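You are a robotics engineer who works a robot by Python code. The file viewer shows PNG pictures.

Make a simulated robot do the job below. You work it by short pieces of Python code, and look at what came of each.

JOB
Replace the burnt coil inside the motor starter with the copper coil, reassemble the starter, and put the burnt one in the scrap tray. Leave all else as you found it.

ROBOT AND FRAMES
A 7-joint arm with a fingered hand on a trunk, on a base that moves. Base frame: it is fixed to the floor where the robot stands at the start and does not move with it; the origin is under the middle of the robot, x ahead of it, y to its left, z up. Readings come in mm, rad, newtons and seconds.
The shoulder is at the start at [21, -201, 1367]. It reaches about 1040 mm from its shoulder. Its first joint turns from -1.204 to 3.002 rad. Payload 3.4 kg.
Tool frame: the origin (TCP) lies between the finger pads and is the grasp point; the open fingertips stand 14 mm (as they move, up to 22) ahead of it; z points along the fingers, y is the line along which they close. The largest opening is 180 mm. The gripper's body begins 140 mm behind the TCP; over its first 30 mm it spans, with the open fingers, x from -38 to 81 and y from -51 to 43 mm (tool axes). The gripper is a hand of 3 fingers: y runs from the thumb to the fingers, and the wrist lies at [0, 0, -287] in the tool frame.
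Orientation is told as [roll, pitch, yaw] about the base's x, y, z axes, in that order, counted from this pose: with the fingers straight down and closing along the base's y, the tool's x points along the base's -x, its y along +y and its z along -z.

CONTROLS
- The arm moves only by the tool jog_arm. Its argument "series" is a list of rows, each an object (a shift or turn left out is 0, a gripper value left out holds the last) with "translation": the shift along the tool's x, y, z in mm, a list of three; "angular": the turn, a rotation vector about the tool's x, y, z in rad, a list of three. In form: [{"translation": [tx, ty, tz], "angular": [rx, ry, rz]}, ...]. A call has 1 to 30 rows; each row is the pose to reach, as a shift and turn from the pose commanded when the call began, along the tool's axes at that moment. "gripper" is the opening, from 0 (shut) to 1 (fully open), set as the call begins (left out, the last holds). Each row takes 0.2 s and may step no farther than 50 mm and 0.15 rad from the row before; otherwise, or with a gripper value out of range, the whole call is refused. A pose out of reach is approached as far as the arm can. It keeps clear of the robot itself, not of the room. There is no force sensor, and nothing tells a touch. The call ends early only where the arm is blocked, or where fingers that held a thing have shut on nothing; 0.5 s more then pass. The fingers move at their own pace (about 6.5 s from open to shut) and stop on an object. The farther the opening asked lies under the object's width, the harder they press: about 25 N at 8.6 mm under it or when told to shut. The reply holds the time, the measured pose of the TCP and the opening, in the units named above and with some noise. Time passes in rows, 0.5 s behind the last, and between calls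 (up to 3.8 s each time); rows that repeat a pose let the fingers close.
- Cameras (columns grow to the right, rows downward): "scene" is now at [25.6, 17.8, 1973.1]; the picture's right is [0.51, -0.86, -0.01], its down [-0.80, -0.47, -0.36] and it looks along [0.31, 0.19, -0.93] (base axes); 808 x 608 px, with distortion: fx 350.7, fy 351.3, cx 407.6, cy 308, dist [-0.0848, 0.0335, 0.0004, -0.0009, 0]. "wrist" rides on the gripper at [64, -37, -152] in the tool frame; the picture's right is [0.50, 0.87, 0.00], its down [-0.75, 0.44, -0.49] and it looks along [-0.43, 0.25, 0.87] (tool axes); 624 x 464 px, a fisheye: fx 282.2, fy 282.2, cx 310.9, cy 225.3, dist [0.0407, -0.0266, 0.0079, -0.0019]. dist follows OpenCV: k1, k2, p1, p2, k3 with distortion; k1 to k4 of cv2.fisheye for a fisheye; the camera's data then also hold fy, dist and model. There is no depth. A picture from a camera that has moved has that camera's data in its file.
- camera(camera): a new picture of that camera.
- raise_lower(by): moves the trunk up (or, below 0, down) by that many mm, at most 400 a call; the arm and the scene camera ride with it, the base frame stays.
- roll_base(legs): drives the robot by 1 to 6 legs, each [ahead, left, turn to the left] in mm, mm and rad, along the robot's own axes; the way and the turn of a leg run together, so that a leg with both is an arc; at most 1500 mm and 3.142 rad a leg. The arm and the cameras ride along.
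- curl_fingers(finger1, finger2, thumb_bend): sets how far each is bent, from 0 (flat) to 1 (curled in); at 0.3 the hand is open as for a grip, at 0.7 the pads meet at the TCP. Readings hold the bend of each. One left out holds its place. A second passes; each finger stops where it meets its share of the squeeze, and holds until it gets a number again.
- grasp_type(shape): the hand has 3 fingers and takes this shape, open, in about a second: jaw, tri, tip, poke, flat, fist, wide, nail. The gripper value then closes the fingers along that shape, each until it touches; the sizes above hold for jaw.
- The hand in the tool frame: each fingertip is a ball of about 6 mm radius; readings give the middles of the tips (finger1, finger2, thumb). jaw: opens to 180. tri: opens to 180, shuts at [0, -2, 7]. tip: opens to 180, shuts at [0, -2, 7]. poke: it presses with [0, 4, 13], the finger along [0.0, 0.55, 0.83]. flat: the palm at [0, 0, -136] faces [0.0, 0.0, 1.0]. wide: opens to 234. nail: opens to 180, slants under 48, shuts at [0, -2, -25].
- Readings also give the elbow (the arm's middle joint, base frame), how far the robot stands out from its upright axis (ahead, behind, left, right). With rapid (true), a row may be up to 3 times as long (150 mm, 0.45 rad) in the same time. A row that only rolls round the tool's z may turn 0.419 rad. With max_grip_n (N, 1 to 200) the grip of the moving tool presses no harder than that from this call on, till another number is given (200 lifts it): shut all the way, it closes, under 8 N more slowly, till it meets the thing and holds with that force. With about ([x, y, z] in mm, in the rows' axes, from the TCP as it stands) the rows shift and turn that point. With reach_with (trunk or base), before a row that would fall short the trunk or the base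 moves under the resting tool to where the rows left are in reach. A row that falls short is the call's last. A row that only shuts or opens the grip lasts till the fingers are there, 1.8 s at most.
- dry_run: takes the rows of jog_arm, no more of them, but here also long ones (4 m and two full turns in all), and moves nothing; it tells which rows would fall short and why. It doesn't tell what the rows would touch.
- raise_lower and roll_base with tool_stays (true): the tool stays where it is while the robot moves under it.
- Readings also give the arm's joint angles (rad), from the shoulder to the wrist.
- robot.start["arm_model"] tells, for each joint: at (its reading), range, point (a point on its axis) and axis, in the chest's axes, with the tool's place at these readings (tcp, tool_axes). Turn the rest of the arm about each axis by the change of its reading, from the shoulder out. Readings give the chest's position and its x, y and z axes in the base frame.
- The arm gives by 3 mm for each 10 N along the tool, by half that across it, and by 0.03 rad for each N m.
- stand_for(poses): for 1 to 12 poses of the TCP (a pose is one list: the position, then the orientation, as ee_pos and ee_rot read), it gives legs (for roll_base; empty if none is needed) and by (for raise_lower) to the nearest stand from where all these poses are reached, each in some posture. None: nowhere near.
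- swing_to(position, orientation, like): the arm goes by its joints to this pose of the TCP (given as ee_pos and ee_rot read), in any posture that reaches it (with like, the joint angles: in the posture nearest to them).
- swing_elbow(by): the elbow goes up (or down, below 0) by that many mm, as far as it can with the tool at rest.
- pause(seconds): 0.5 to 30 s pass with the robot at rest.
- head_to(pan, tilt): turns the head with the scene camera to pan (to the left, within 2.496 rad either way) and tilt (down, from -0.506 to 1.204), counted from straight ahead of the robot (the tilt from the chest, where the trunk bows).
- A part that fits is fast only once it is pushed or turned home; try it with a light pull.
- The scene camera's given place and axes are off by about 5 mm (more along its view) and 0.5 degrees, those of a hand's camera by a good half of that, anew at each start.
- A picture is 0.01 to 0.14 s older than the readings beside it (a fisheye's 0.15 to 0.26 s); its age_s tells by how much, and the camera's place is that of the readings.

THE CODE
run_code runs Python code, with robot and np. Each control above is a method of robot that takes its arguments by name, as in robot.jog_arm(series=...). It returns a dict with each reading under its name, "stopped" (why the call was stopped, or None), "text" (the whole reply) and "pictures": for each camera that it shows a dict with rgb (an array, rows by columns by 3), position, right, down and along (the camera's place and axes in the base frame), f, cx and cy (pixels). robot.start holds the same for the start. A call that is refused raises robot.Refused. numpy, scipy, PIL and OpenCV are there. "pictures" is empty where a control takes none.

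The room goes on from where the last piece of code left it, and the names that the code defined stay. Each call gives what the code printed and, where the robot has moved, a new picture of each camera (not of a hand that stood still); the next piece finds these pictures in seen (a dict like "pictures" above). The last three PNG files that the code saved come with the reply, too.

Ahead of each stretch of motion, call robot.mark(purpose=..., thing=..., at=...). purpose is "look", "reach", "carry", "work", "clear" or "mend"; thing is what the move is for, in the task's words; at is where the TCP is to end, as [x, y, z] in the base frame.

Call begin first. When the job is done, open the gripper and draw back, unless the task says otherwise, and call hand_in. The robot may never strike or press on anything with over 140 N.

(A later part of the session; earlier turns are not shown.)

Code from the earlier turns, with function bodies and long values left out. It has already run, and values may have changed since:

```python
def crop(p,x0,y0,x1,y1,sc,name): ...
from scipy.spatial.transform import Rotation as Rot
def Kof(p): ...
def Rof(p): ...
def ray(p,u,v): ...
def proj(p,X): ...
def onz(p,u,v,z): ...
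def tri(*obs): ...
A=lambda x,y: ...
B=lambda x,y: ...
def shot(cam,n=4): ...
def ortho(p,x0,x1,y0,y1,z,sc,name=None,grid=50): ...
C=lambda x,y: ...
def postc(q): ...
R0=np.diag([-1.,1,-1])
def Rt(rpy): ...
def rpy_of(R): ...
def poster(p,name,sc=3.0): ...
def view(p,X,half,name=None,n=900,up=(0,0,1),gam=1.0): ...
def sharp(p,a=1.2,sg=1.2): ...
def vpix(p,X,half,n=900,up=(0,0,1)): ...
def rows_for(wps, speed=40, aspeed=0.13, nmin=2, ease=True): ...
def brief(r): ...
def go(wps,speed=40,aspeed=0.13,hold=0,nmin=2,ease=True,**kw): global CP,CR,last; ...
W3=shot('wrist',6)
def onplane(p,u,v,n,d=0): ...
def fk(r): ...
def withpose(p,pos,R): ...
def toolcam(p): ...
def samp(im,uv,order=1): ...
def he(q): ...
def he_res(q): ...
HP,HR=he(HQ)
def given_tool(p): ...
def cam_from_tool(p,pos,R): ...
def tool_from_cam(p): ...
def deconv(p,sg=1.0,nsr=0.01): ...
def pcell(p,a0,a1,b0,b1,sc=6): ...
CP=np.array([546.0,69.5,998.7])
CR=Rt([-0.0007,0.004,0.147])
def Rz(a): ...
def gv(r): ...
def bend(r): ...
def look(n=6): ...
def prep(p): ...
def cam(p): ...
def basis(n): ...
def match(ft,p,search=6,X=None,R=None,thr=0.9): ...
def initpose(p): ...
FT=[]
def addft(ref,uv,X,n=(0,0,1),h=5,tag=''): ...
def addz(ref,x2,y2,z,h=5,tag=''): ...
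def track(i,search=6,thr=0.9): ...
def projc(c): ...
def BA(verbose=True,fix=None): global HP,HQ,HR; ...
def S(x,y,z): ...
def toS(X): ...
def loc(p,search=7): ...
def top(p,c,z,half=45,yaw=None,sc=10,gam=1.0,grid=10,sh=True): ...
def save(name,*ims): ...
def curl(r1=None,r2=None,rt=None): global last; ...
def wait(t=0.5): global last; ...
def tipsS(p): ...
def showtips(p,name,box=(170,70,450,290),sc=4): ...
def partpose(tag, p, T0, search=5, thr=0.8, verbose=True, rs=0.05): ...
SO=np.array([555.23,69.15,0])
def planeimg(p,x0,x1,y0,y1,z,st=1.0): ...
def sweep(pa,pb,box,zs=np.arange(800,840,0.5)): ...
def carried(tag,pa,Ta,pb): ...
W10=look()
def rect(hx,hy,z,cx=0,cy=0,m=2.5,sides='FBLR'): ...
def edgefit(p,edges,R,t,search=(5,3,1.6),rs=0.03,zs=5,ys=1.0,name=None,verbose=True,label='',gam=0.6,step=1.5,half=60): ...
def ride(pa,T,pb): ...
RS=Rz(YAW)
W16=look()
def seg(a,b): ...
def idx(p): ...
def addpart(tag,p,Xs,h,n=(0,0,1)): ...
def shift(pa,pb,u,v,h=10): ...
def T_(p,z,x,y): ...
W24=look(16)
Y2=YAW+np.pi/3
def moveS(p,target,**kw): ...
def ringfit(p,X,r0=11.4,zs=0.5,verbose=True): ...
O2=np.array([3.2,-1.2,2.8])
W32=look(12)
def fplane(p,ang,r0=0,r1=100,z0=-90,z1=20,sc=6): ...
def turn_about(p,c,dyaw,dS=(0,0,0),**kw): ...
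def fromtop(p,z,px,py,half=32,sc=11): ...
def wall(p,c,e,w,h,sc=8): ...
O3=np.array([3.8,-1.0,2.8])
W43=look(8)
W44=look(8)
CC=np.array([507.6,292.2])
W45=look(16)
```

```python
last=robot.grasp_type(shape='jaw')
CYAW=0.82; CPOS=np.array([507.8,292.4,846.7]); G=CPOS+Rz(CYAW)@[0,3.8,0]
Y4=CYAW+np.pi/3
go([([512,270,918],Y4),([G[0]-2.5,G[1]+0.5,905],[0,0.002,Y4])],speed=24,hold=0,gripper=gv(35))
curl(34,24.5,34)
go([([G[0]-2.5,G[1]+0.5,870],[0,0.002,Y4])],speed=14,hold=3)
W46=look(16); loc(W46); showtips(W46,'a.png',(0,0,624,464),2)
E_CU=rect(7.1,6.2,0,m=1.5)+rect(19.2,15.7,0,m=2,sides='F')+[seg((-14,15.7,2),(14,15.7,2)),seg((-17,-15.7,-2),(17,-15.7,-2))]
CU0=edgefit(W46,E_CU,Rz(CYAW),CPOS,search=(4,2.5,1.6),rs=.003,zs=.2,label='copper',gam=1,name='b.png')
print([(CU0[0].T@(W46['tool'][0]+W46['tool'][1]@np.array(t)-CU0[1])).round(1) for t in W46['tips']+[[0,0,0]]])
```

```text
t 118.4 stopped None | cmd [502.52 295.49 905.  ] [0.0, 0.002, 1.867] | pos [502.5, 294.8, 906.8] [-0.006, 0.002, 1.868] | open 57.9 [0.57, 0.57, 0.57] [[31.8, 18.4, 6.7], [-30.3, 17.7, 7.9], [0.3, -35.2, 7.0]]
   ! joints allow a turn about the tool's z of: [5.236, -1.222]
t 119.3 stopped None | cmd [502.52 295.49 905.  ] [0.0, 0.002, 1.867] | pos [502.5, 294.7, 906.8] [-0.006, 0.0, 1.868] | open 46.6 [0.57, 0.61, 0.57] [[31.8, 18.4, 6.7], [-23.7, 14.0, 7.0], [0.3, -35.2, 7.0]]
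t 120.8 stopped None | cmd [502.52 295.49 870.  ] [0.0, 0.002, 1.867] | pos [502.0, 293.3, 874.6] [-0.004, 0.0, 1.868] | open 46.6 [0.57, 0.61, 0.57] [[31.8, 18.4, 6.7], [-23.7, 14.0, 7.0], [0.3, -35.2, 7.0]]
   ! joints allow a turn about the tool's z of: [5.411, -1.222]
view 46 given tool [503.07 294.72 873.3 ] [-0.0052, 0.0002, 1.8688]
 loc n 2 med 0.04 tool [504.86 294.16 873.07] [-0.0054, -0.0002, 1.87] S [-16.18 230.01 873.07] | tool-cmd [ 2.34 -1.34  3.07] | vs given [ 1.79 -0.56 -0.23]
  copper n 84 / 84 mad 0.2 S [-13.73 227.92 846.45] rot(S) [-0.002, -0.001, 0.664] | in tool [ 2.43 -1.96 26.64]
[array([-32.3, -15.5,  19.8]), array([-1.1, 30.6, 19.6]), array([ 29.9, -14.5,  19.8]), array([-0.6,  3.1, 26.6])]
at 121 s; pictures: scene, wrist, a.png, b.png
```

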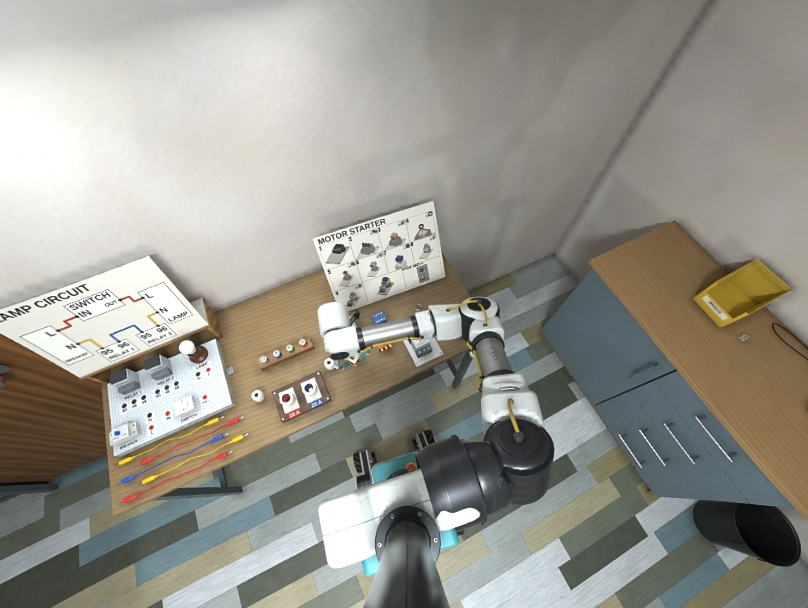

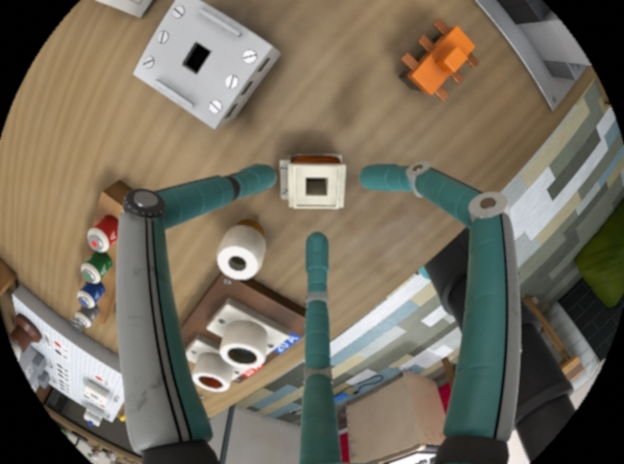

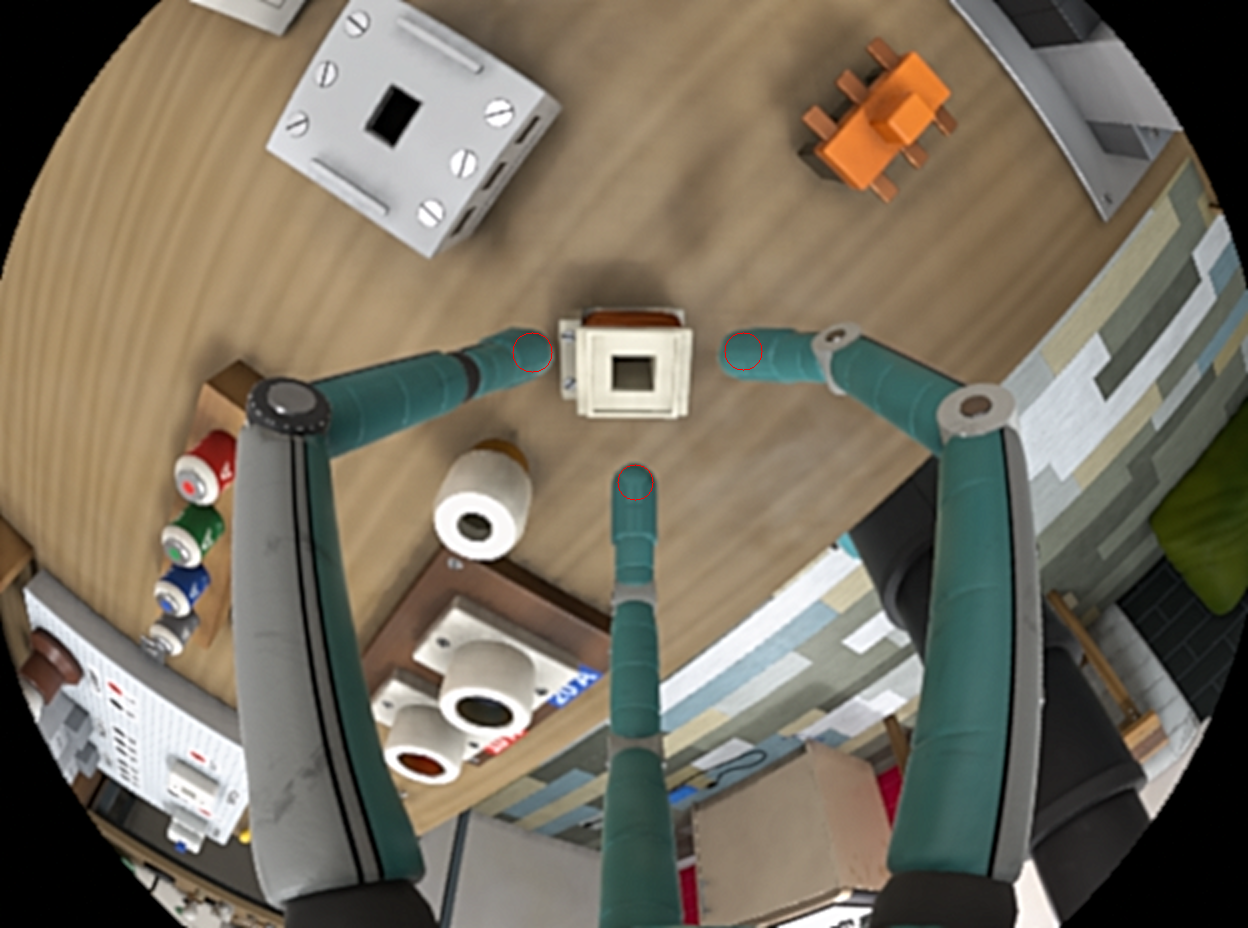

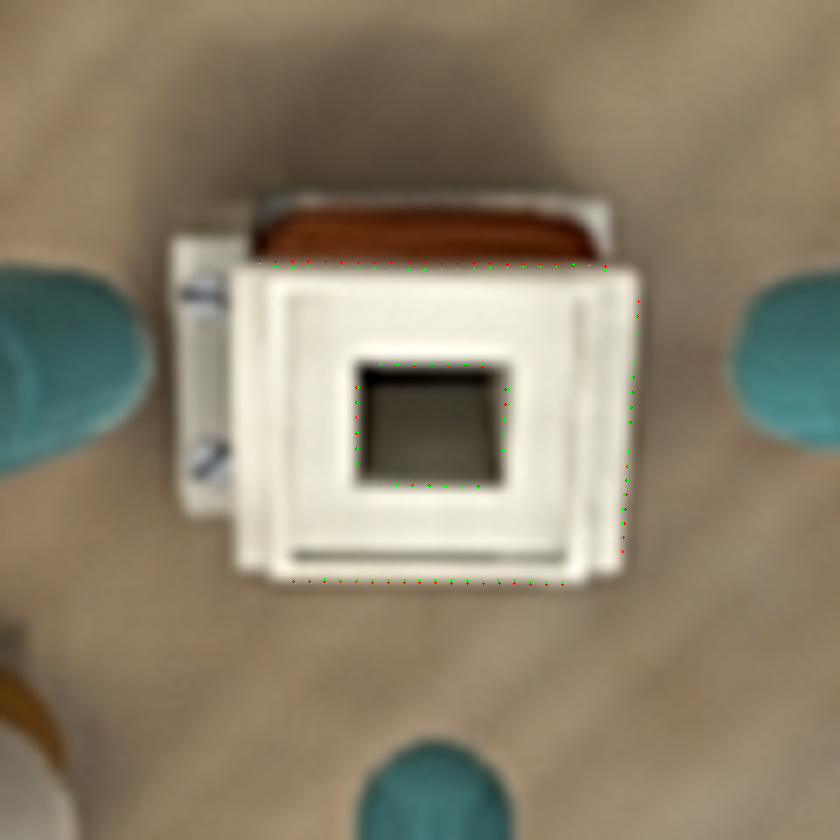

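```python
def tipsin(p,T): print('  tips in part frame',[(T[0].T@(p['tool'][0]+p['tool'][1]@np.array(t)-T[1])).round(1).tolist() for t in p['tips']+[[0,0,0]]])
go([(CP+Rz(CYAW)@[0.8,0.6,-23.5],Rz(-0.006)@CR)],speed=6,hold=2,max_grip_n=12)
W47=look(12); loc(W47); CU1=edgefit(W47,E_CU,*CU0,search=(4,2.5,1.6),rs=.003,label='copper',gam=1); tipsin(W47,CU1)
curl(23.5,12.8,24.3); wait(0.5)
W48=look(12); loc(W48); CU2=edgefit(W48,E_CU,*CU1,search=(4,2.5,1.6),label='copper',gam=1,name='b.png'); tipsin(W48,CU2)
```

```text
t 122.3 stopped None | cmd [502.63 296.49 846.5 ] [0.0, 0.002, 1.861] | pos [502.2, 294.2, 851.1] [-0.004, 0.0, 1.87] | open 46.6 [0.57, 0.61, 0.57] [[31.8, 18.4, 6.7], [-23.7, 14.0, 7.0], [0.3, -35.2, 7.0]]
   ! joints allow a turn about the tool's z of: [5.934, -1.222]
view 47 given tool [501.83 294.65 849.69] [-0.005, -0.0012, 1.8699]
 loc n 2 med 0.07 tool [504.78 295.87 848.52] [-0.0055, -0.0012, 1.8752] S [-16.   231.72 848.52] | tool-cmd [ 2.16 -0.61  2.02] | vs given [ 2.96  1.23 -1.18]
  copper n 84 / 84 mad 0.24 S [-16.37 230.24 839.52] rot(S) [-0.003, -0.001, 0.663] | in tool [1.42 0.64 8.99]
  tips in part frame [[-30.3, -17.9, 2.1], [0.6, 28.4, 2.0], [31.8, -16.5, 2.1], [1.2, 0.9, 9.0]]
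t 123.7 stopped None | cmd [502.63 296.49 846.5 ] [0.0, 0.002, 1.861] | pos [502.2, 294.1, 850.9] [-0.004, 0.0, 1.867] | open 30.5 [0.61, 0.67, 0.61] [[22.4, 13.0, 7.9], [-11.7, 6.0, 8.1], [-0.5, -26.7, 7.2]]
t 124.2 stopped None | cmd [502.63 296.49 846.5 ] [0.0, 0.002, 1.861] | pos [502.1, 294.1, 850.9] [-0.004, 0.0, 1.867] | open 30.6 [0.61, 0.67, 0.61] [[23.3, 13.4, 7.5], [-10.8, 6.5, 7.5], [-0.5, -26.7, 7.2]]
view 48 given tool [501.81 294.59 849.51] [-0.0048, -0.0014, 1.8694]
 loc n 2 med 0.05 tool [503.58 295.87 848.06] [-0.0036, -0.0009, 1.8677] S [-17.19 231.89 848.06] | tool-cmd [ 0.95 -0.62  1.56] | vs given [ 1.77  1.28 -1.45]
  copper n 64 / 84 mad 0.31 S [-14.99 229.19 842.87] rot(S) [-0.021, 0.007, 0.668] | in tool [ 3.   -1.76  5.2 ]
  tips in part frame [[-23.2, -10.0, -2.9], [-0.2, 16.1, -2.0], [23.4, -9.4, -1.8], [-0.1, 3.4, 5.3]]
at 124 s; pictures: scene, wrist, b.png
```

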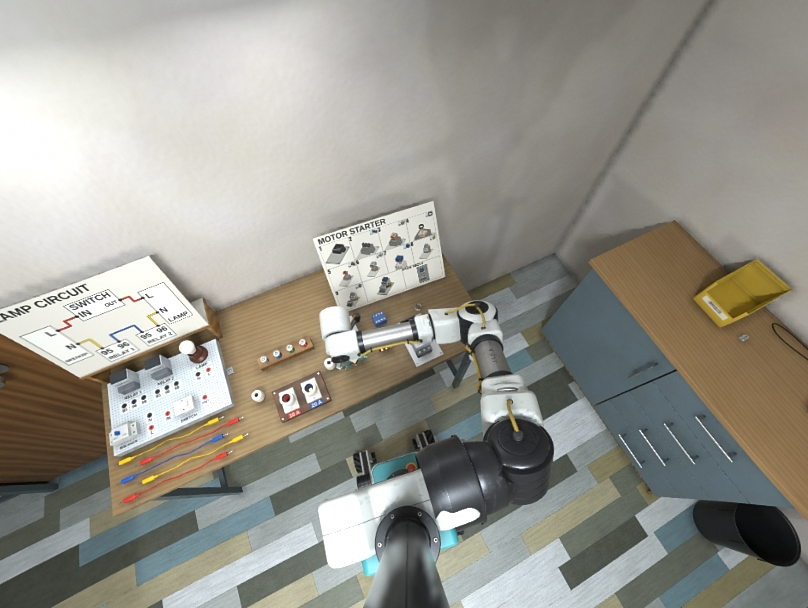

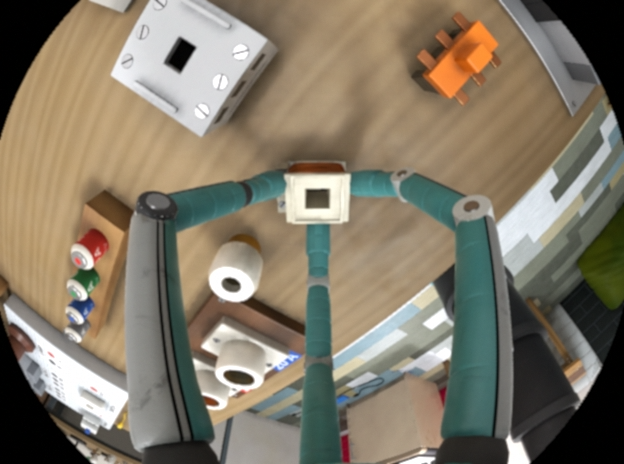

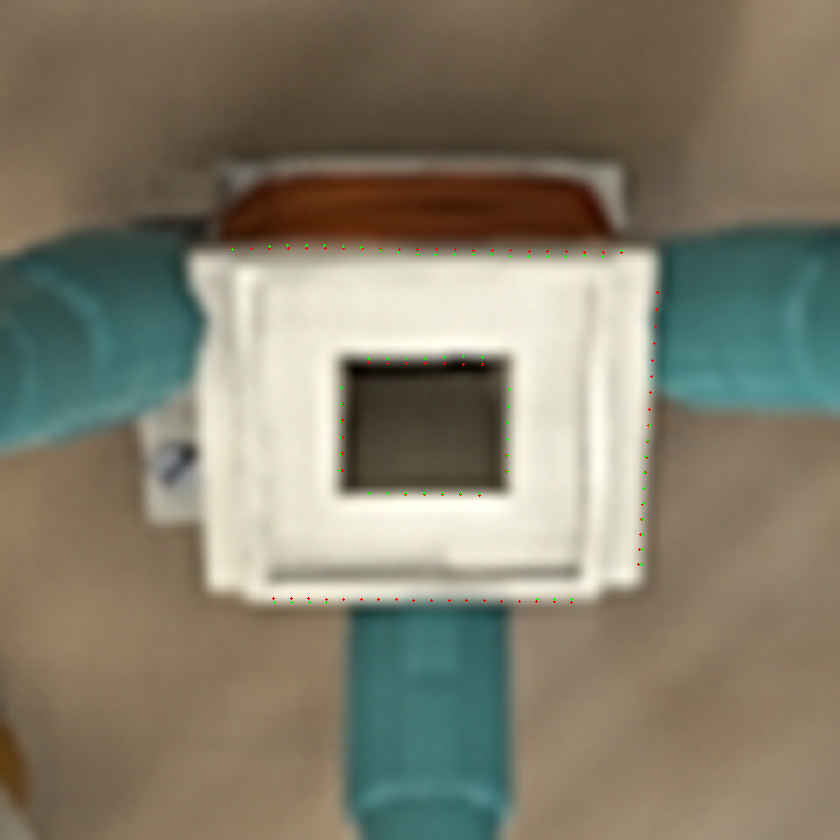

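```python
def settool(p,pos,R): p['tool']=(np.array(pos),R); p['pose']=(pos+R@HP,R@HR)
for p in (W47,W48): settool(p,W46['tool'][0]+Rz(CYAW)@[0.5,0.5,-23.5],Rt([-0.0052,-0.0008,1.8697]))
CU1=edgefit(W47,rect(7.2,6.3,0,m=1.5)+rect(19.2,15.7,0,m=2,sides='F'),*CU0,search=(4,2.5,1.6),rs=.001,zs=.05,label='copper',gam=1)
yw=rpy_of(CU1[0]@R0)[2]; print(yw)
save('b.png',top(W47,CU1[1],CU1[1][2],32,yaw=yw,sc=11),top(W47,CU1[1],CU1[1][2]-27,32,yaw=yw,sc=11))
for f in FT:
    if f['tag']=='coil': f['on']=False
robot.mark(purpose="carry",thing="copper coil",at=S(-0.4,4.5,873).tolist())
go([(CP+[0,0,45],CR),([515,240,915],[0,0.002,1.72]),(S(-0.4,25,915)-O2,[0,0.002,Y2+0.05]),(S(-0.4,4.5,903)-O2,[0,0.002,Y2])],speed=24,aspeed=0.1,hold=3)
W49=look(16); loc(W49); showtips(W49,'a.png',(220,100,420,280),5);
```

```text
copper n 44 / 44 mad 0.11 S [-14.09 227.26 846.44] rot(S) [-0.002, -0.001, 0.66] | in tool [ 3.71 -1.46  3.14]
0.8096879197729868
t 127.4 stopped None | cmd [550.96  74.74 900.2 ] [0.0, 0.002, 1.197] | pos [552.2, 71.8, 902.3] [-0.001, 0.004, 1.202] | open 30.5 [0.61, 0.67, 0.61] [[23.3, 13.4, 7.5], [-10.8, 6.5, 7.5], [-0.5, -26.7, 7.2]]
   ! joints allow a turn about the tool's z of: [4.887, -1.396]
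view 49 given tool [551.96  72.93 901.26] [-0.0024, 0.004, 1.2014]
 loc n 27 med 0.06 tool [554.85  72.52 901.16] [-0.0012, 0.0038, 1.2004] S [  0.13   3.39 901.16] | tool-cmd [ 3.89 -2.22  0.96] | vs given [ 2.9  -0.42 -0.09]
at 127 s; pictures: scene, wrist, b.png, a.png
```

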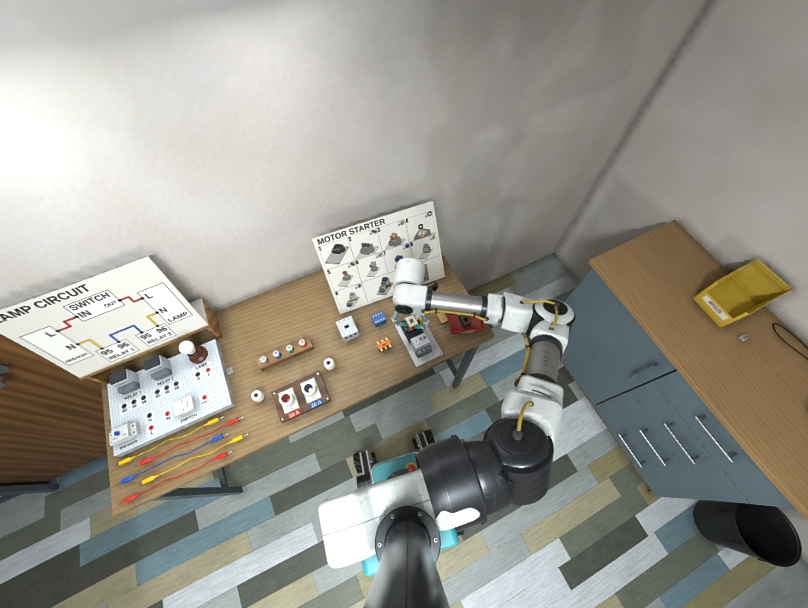

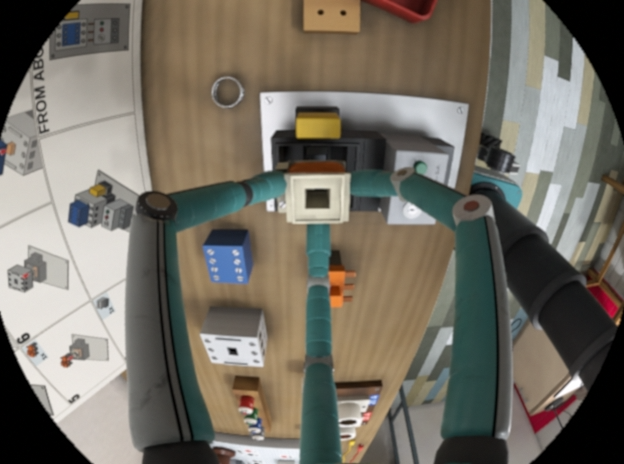

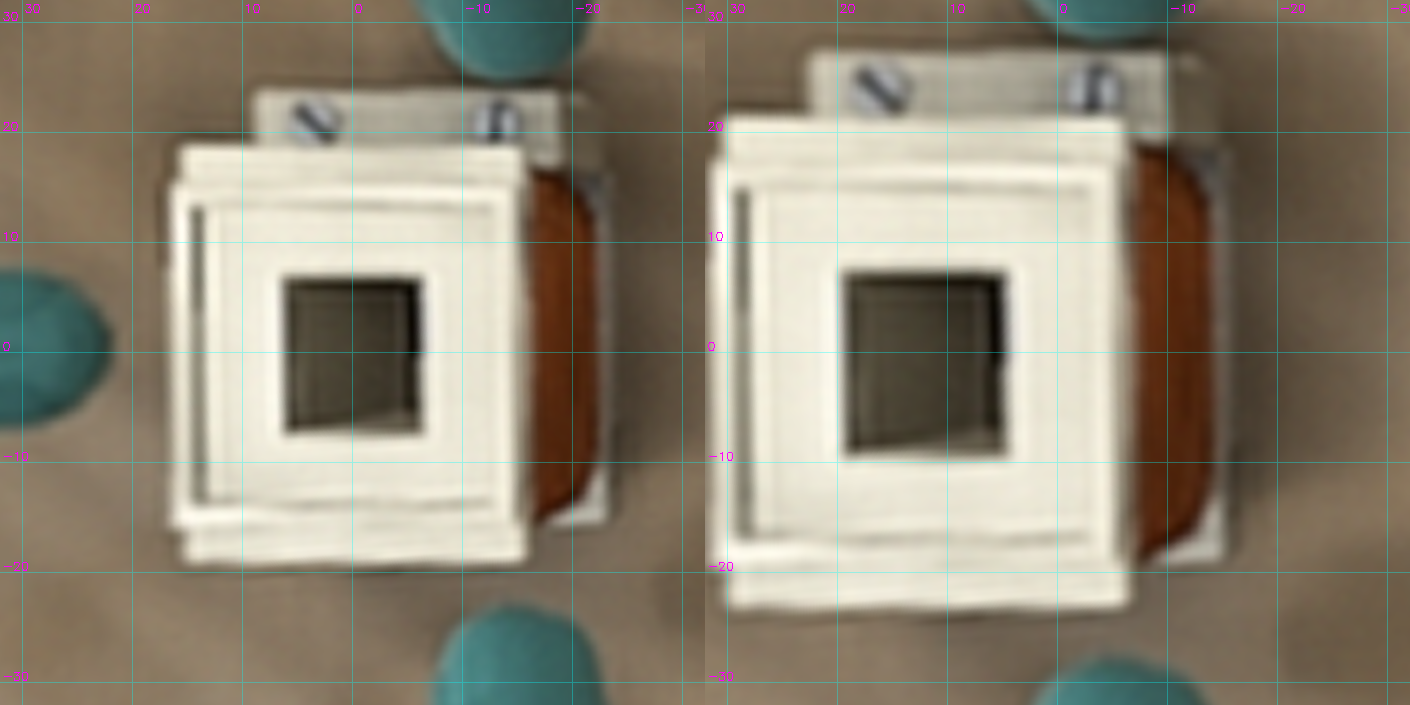

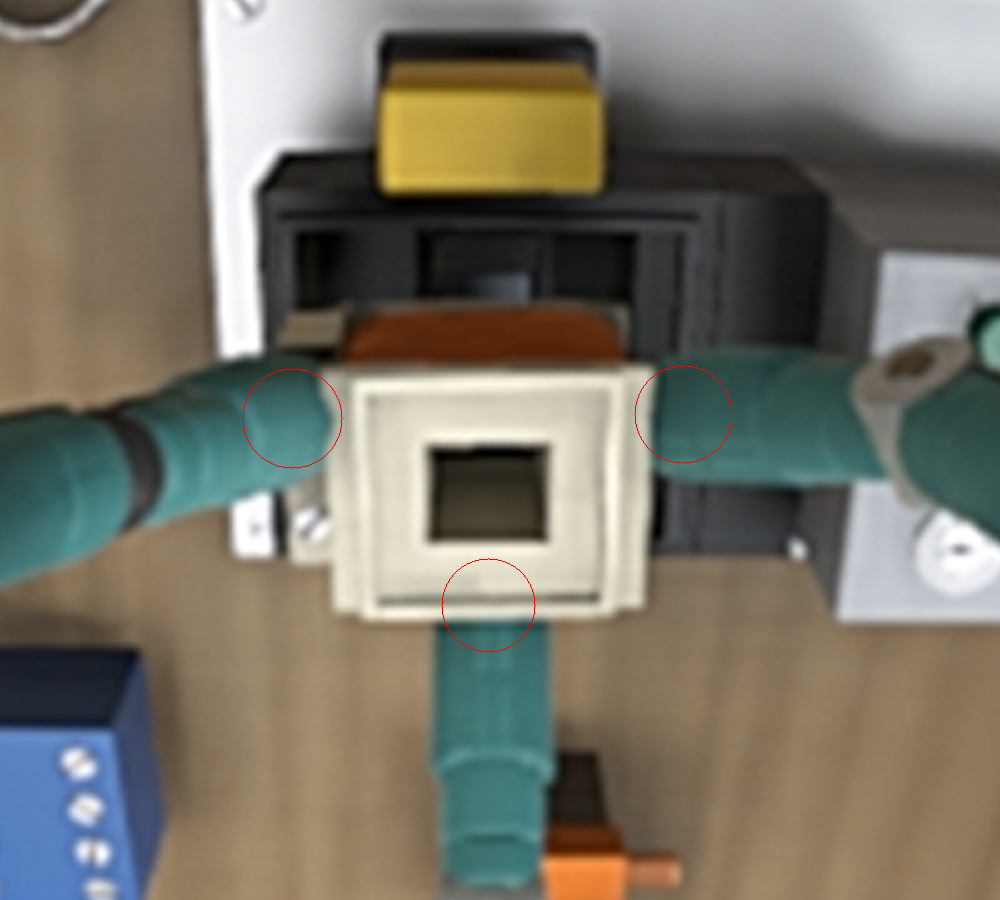

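```python
E_CU=rect(7.2,6.35,0,m=1.5)+[seg((-19.2,2,0),(-19.2,14,0)),seg((18.9,2,0),(18.9,14,0)),seg((-14,15.6,2),(14,15.6,2)),seg((-10,-14.3,-27),(10,-14.3,-27)),seg((-19.2,-14.8,-27),(-19.2,-11,-27))]
def bottom(T,h): print('    bottom centre S',toS(T[1]+T[0]@[0,0,-h]))
T47=edgefit(W47,E_CU,*CU1,search=(1.6,1.3,1.3),zs=.3,label='ref',gam=1); print('in tool ref',W47['tool'][1].T@(CU1[1]-W47['tool'][0]))
T48=edgefit(W48,E_CU,*CU1,search=(3,1.6,1.3),zs=.3,label='gripped',gam=1)
T49=edgefit(W49,E_CU,*ride(W48,T48,W49),search=(2,1.5,1.3),zs=.3,label='now',gam=1,name='b.png'); bottom(T49,29)
z=T49[1][2]
save('a.png',top(W49,SO,z,32,sc=7.5),top(W49,SO,z-27,32,sc=7.5,gam=.6),top(W49,SO,852,32,sc=7.5,gam=.45))
```

```text
ref n 75 / 75 mad 0.16 S [-14.37 227.23 845.91] rot(S) [0.015, -0.014, 0.65] | in tool [ 3.7  -1.18  3.66]
in tool ref [ 3.71 -1.46  3.14]
  gripped n 64 / 75 mad 0.11 S [-13.02 227.21 846.41] rot(S) [0.01, -0.003, 0.678] | in tool [ 3.92 -2.51  3.18]
  now n 56 / 75 mad 0.15 S [  0.25  -1.39 898.2 ] rot(S) [-0.026, -0.006, 0.014] | in tool [ 4.07 -2.48  2.99]
    bottom centre S [  0.45  -2.14 869.21]
at 127 s; pictures: b.png, a.png
```

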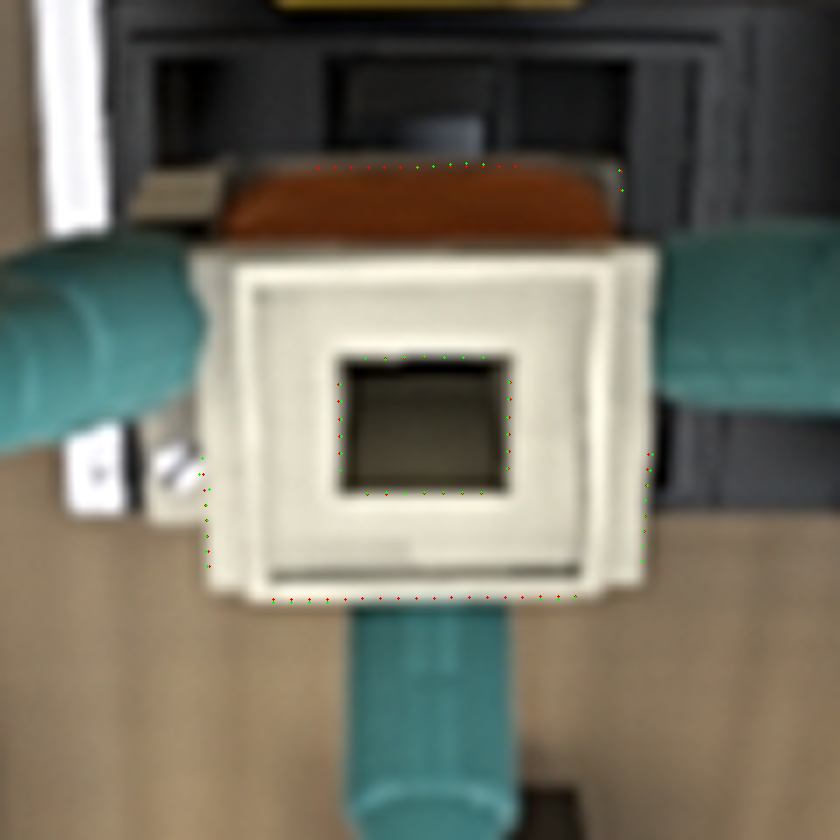

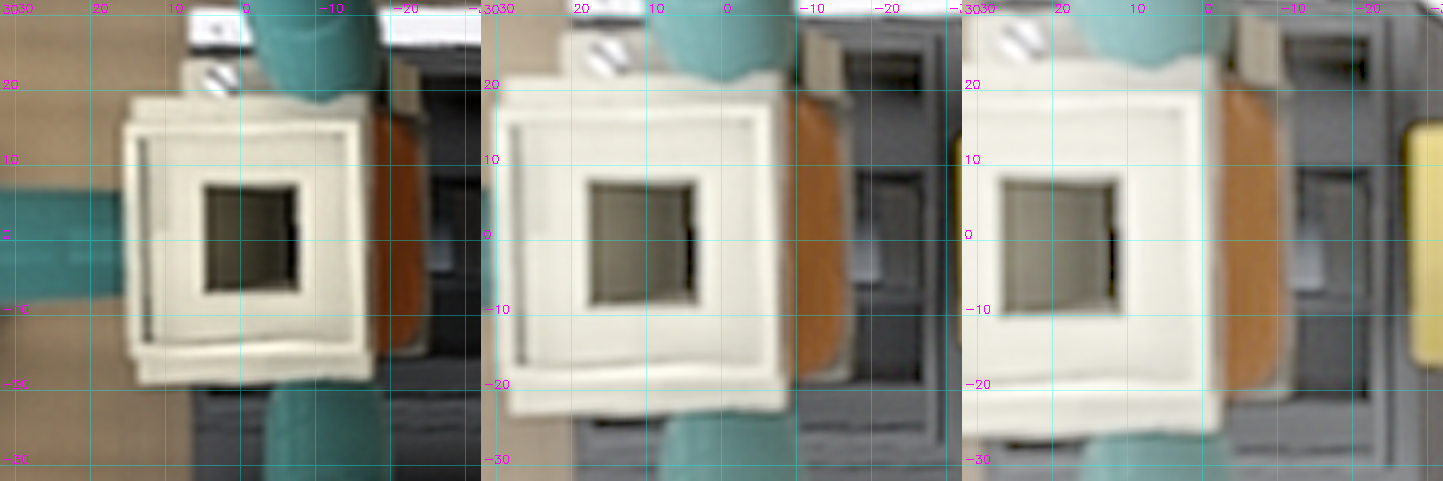

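```python
def aim(p,T,Rg,tg):
    tp,tR=p['tool']; D=Rg@T[0].T; newp=tg+D@(tp-T[1])
    return CP+(newp-tp),D@CR
Tn=(RS@Rot.from_rotvec([-0.018,-0.002,0.017]).as_matrix(),T49[1])
p1,R1=aim(W49,Tn,RS,S(-0.4,0.3,884))
go([(p1+[0,0,7],R1),(p1,R1)],speed=3,hold=3)
W50=look(16); loc(W50); T50=edgefit(W50,E_CU,*ride(W49,T49,W50),search=(2,1.5,1.3),zs=.3,label='now',gam=1); bottom(T50,29)
z=T50[1][2]
save('a.png',top(W50,SO,z,32,sc=11),top(W50,SO,z-27,32,sc=11,gam=.5))
```

```text
t 129.3 stopped None | cmd [550.16  76.27 886.09] [0.011, -0.012, 1.18] | pos [550.3, 73.8, 888.7] [0.012, -0.011, 1.185] | open 30.5 [0.61, 0.67, 0.61] [[23.3, 13.4, 7.5], [-10.8, 6.5, 7.5], [-0.5, -26.7, 7.2]]
   ! joints allow a turn about the tool's z of: [5.061, -1.396]
view 50 given tool [551.07  75.98 888.67] [0.0099, -0.0138, 1.1886]
 loc n 22 med 0.08 tool [552.87  75.44 888.34] [0.0095, -0.0107, 1.1844] S [ -1.39   6.57 888.34] | tool-cmd [ 2.72 -0.84  2.25] | vs given [ 1.81 -0.54 -0.33]
  now n 52 / 75 mad 0.16 S [ -1.36   1.79 885.46] rot(S) [-0.003, -0.005, -0.003] | in tool [ 4.12 -2.49  2.82]
    bottom centre S [ -1.22   1.71 856.46]
at 129 s; pictures: scene, wrist, a.png
```

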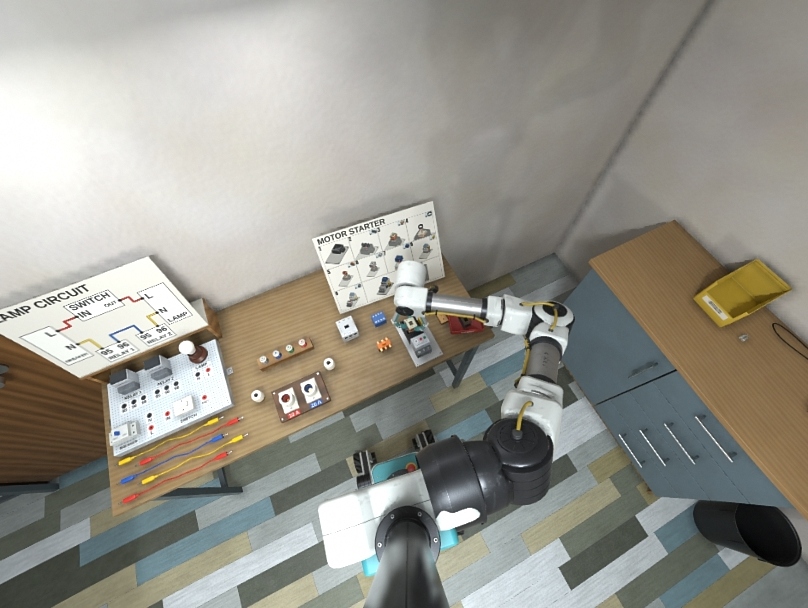

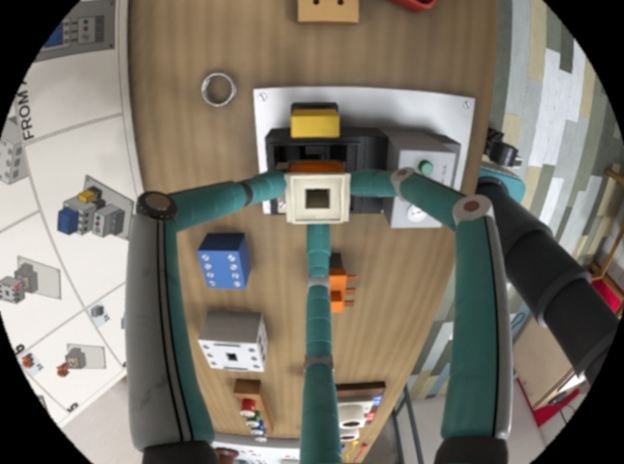

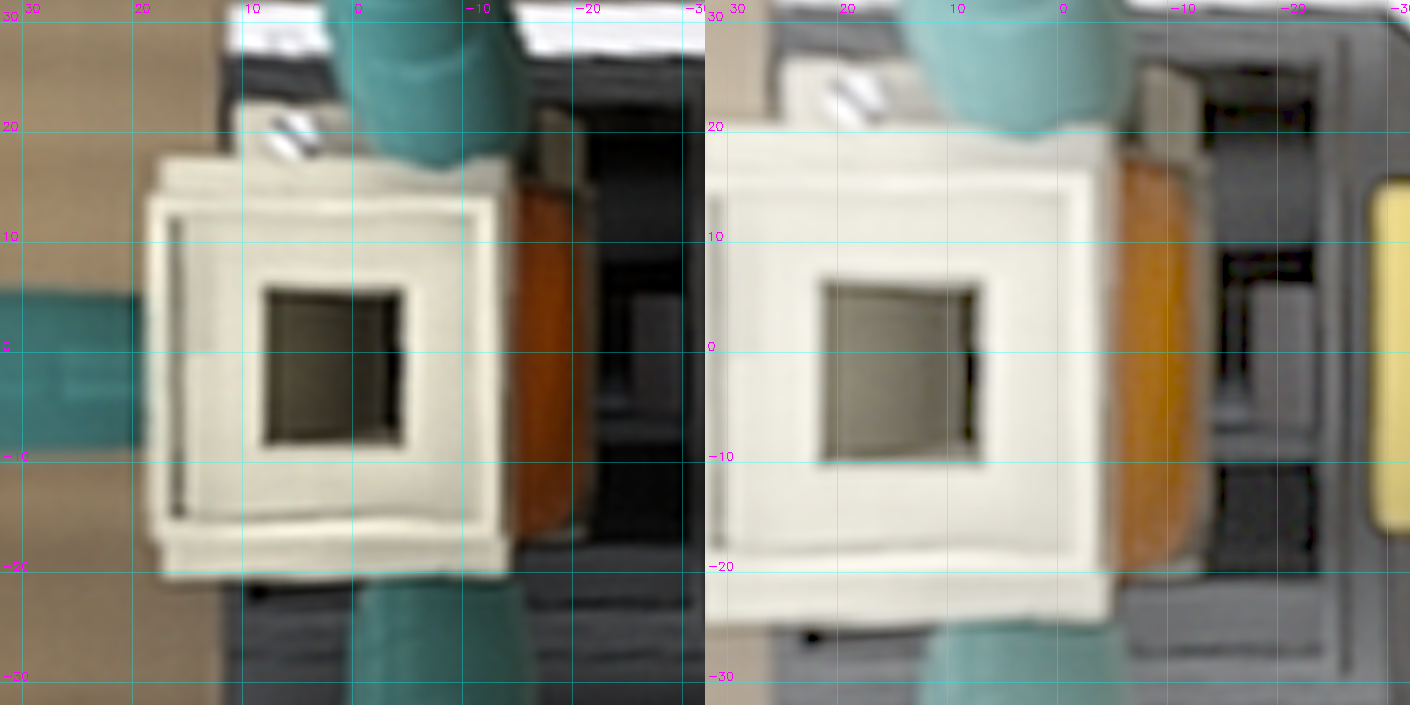

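```python
go([(CP+RS@[0.85,-1.45,-2.3],CR)],nmin=2,hold=3)
W51=look(16); loc(W51); T51=edgefit(W51,E_CU,*ride(W50,T50,W51),search=(2,1.5,1.3),zs=.3,label='now',gam=1); bottom(T51,29)
```

```text
t 130.4 stopped None | cmd [551.21  74.97 883.79] [0.011, -0.012, 1.18] | pos [552.2, 73.3, 885.9] [0.012, -0.011, 1.185] | open 30.5 [0.61, 0.67, 0.61] [[23.3, 13.4, 7.5], [-10.8, 6.5, 7.5], [-0.5, -26.7, 7.2]]
   ! joints allow a turn about the tool's z of: [5.061, -1.396]
view 51 given tool [552.28  73.23 885.74] [0.0101, -0.0132, 1.1863]
 loc n 21 med 0.07 tool [554.03  73.2  885.54] [0.0099, -0.0109, 1.1847] S [ -0.58   4.18 885.54] | tool-cmd [ 2.82 -1.77  1.75] | vs given [ 1.76 -0.03 -0.21]
  now n 55 / 75 mad 0.16 S [ -0.54  -0.72 882.8 ] rot(S) [0.002, 0.002, -0.001] | in tool [ 4.22 -2.57  2.67]
    bottom centre S [ -0.58  -0.65 853.8 ]
at 130 s; pictures: scene, wrist
```

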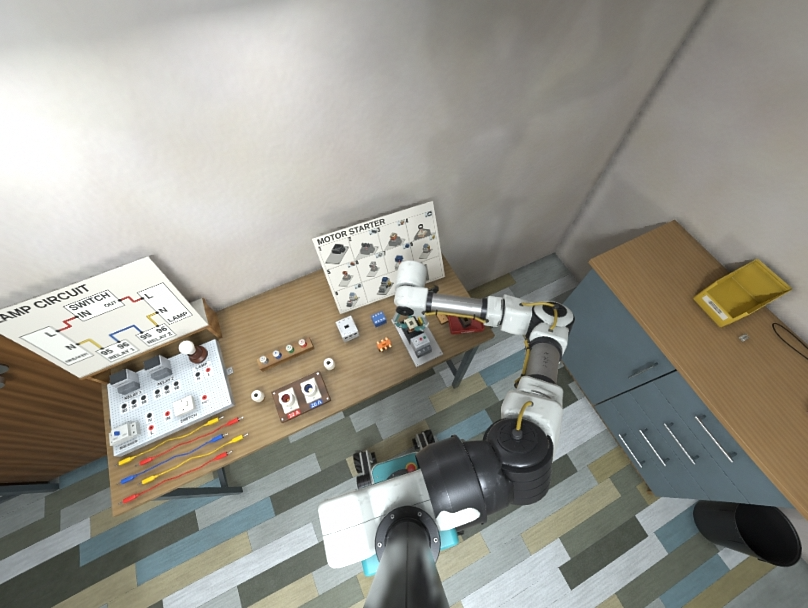

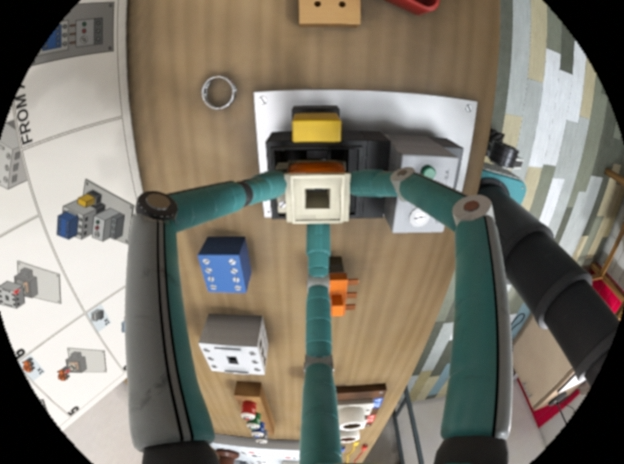

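```python
go([(CP+RS@[0.1,0.35,-0.8],CR),(CP+RS@[0.1,0.35,-6],CR)],speed=1.5,hold=2)
W52=look(16); loc(W52); T52=edgefit(W52,E_CU,*ride(W51,T51,W52),search=(3,1.5,1.3),zs=1.01,label='now',gam=1); bottom(T52,29)
save('a.png',showtips(W51,None,(260,130,380,250),6),showtips(W52,None,(260,130,380,250),6))
```

```text
t 132.2 stopped None | cmd [551.26  75.33 877.79] [0.011, -0.012, 1.18] | pos [552.3, 73.9, 880.4] [0.012, -0.011, 1.185] | open 30.5 [0.61, 0.67, 0.61] [[23.3, 13.4, 7.5], [-10.8, 6.5, 7.5], [-0.5, -26.7, 7.2]]
   ! joints allow a turn about the tool's z of: [5.061, -1.396]
view 52 given tool [551.01  73.65 880.15] [0.0099, -0.0134, 1.1863]
 loc n 21 med 0.07 tool [554.25  74.18 879.57] [0.0099, -0.0108, 1.1849] S [ -0.22   5.12 879.57] | tool-cmd [ 2.99 -1.15  1.78] | vs given [ 3.24  0.53 -0.57]
  now n 59 / 75 mad 0.27 S [ -0.19   0.77 875.56] rot(S) [0.079, 0.007, 0.002] | in tool [ 3.77 -2.28  3.95]
    bottom centre S [ -0.38   3.05 846.65]
at 132 s; pictures: scene, wrist, a.png
```

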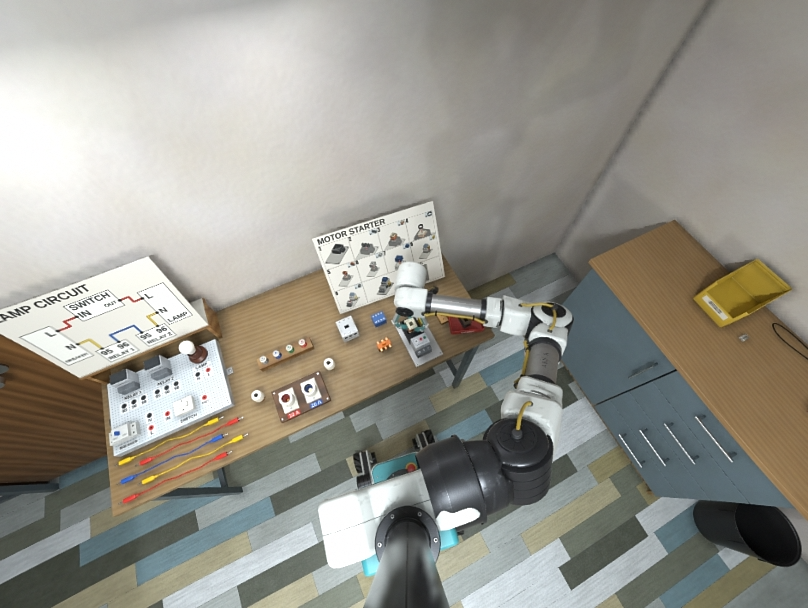

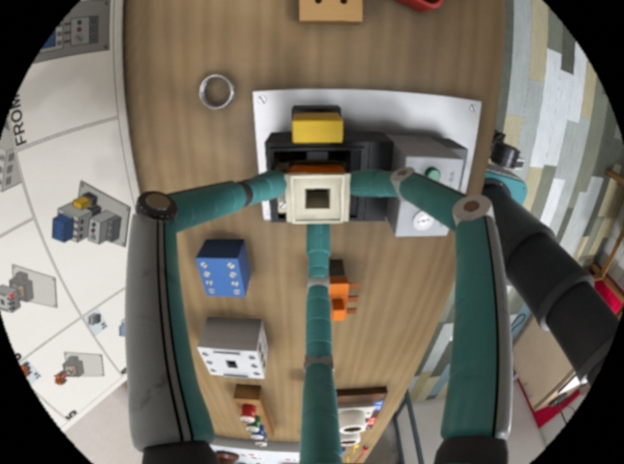

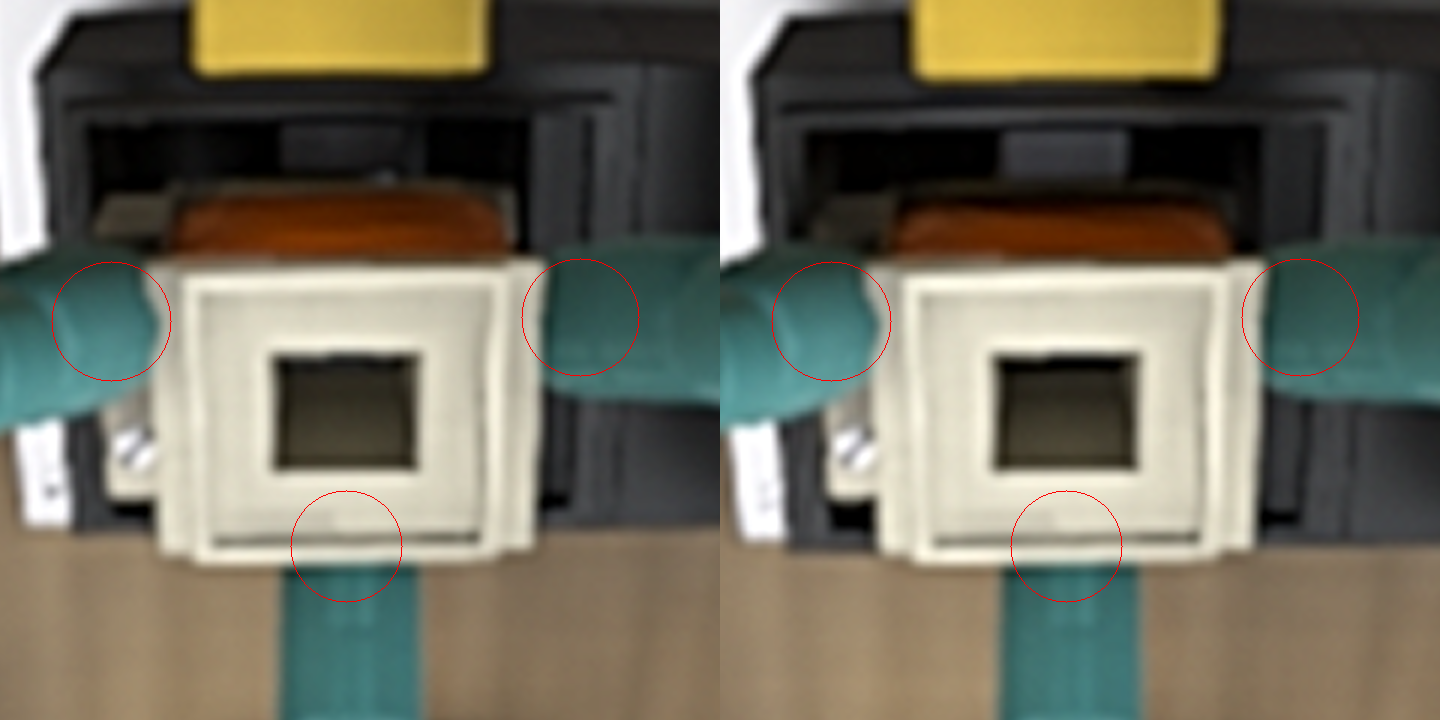

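```python
go([(CP+[0,0,-5.3],CR)],speed=2,hold=1)
robot.mark(purpose="clear",thing="copper coil",at=S(0,4,874).tolist())
curl(33,23,33); wait(0.5)
W53=look(16); loc(W53)
E_CUT=E_CU[:7]
T53=edgefit(W53,E_CUT,RS,S(-0.4,0.1,863.3),search=(4,2,1.3),rs=.003,label='seated',gam=1)
save('a.png',top(W53,SO,863.3,32,sc=11,gam=.6),top(W32,SO,863.3,32,sc=11,gam=.45))
```

```text
t 133.5 stopped None | cmd [551.26  75.33 872.49] [0.011, -0.012, 1.18] | pos [552.8, 74.1, 875.1] [0.012, -0.011, 1.187] | open 30.5 [0.61, 0.67, 0.61] [[23.3, 13.4, 7.5], [-10.8, 6.5, 7.5], [-0.5, -26.7, 7.2]]
   ! joints allow a turn about the tool's z of: [5.061, -1.396]
t 134.5 stopped None | cmd [551.26  75.33 872.49] [0.011, -0.012, 1.18] | pos [552.9, 73.5, 876.1] [0.01, -0.011, 1.185] | open 47.0 [0.57, 0.62, 0.57] [[31.0, 17.9, 6.7], [-20.9, 11.8, 8.4], [0.3, -36.3, 7.5]]
t 135.0 stopped None | cmd [551.26  75.33 872.49] [0.011, -0.012, 1.18] | pos [552.9, 73.6, 876.1] [0.01, -0.011, 1.185] | open 47.0 [0.57, 0.62, 0.57] [[30.8, 18.1, 7.4], [-20.9, 11.8, 8.4], [0.3, -36.3, 7.5]]
view 53 given tool [552.66  72.82 875.45] [0.0103, -0.0132, 1.1874]
 loc n 21 med 0.07 tool [554.41  73.11 875.27] [0.0099, -0.0109, 1.1848] S [ -0.21   4.04 875.27] | tool-cmd [ 3.15 -2.22  2.78] | vs given [ 1.76  0.28 -0.17]
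  seated n 59 / 60 mad 0.18 S [ -0.47   0.07 865.28] rot(S) [0.001, -0.001, -0.007] | in tool [ 3.65 -1.91  9.94]
at 135 s; pictures: scene, wrist, a.png
```

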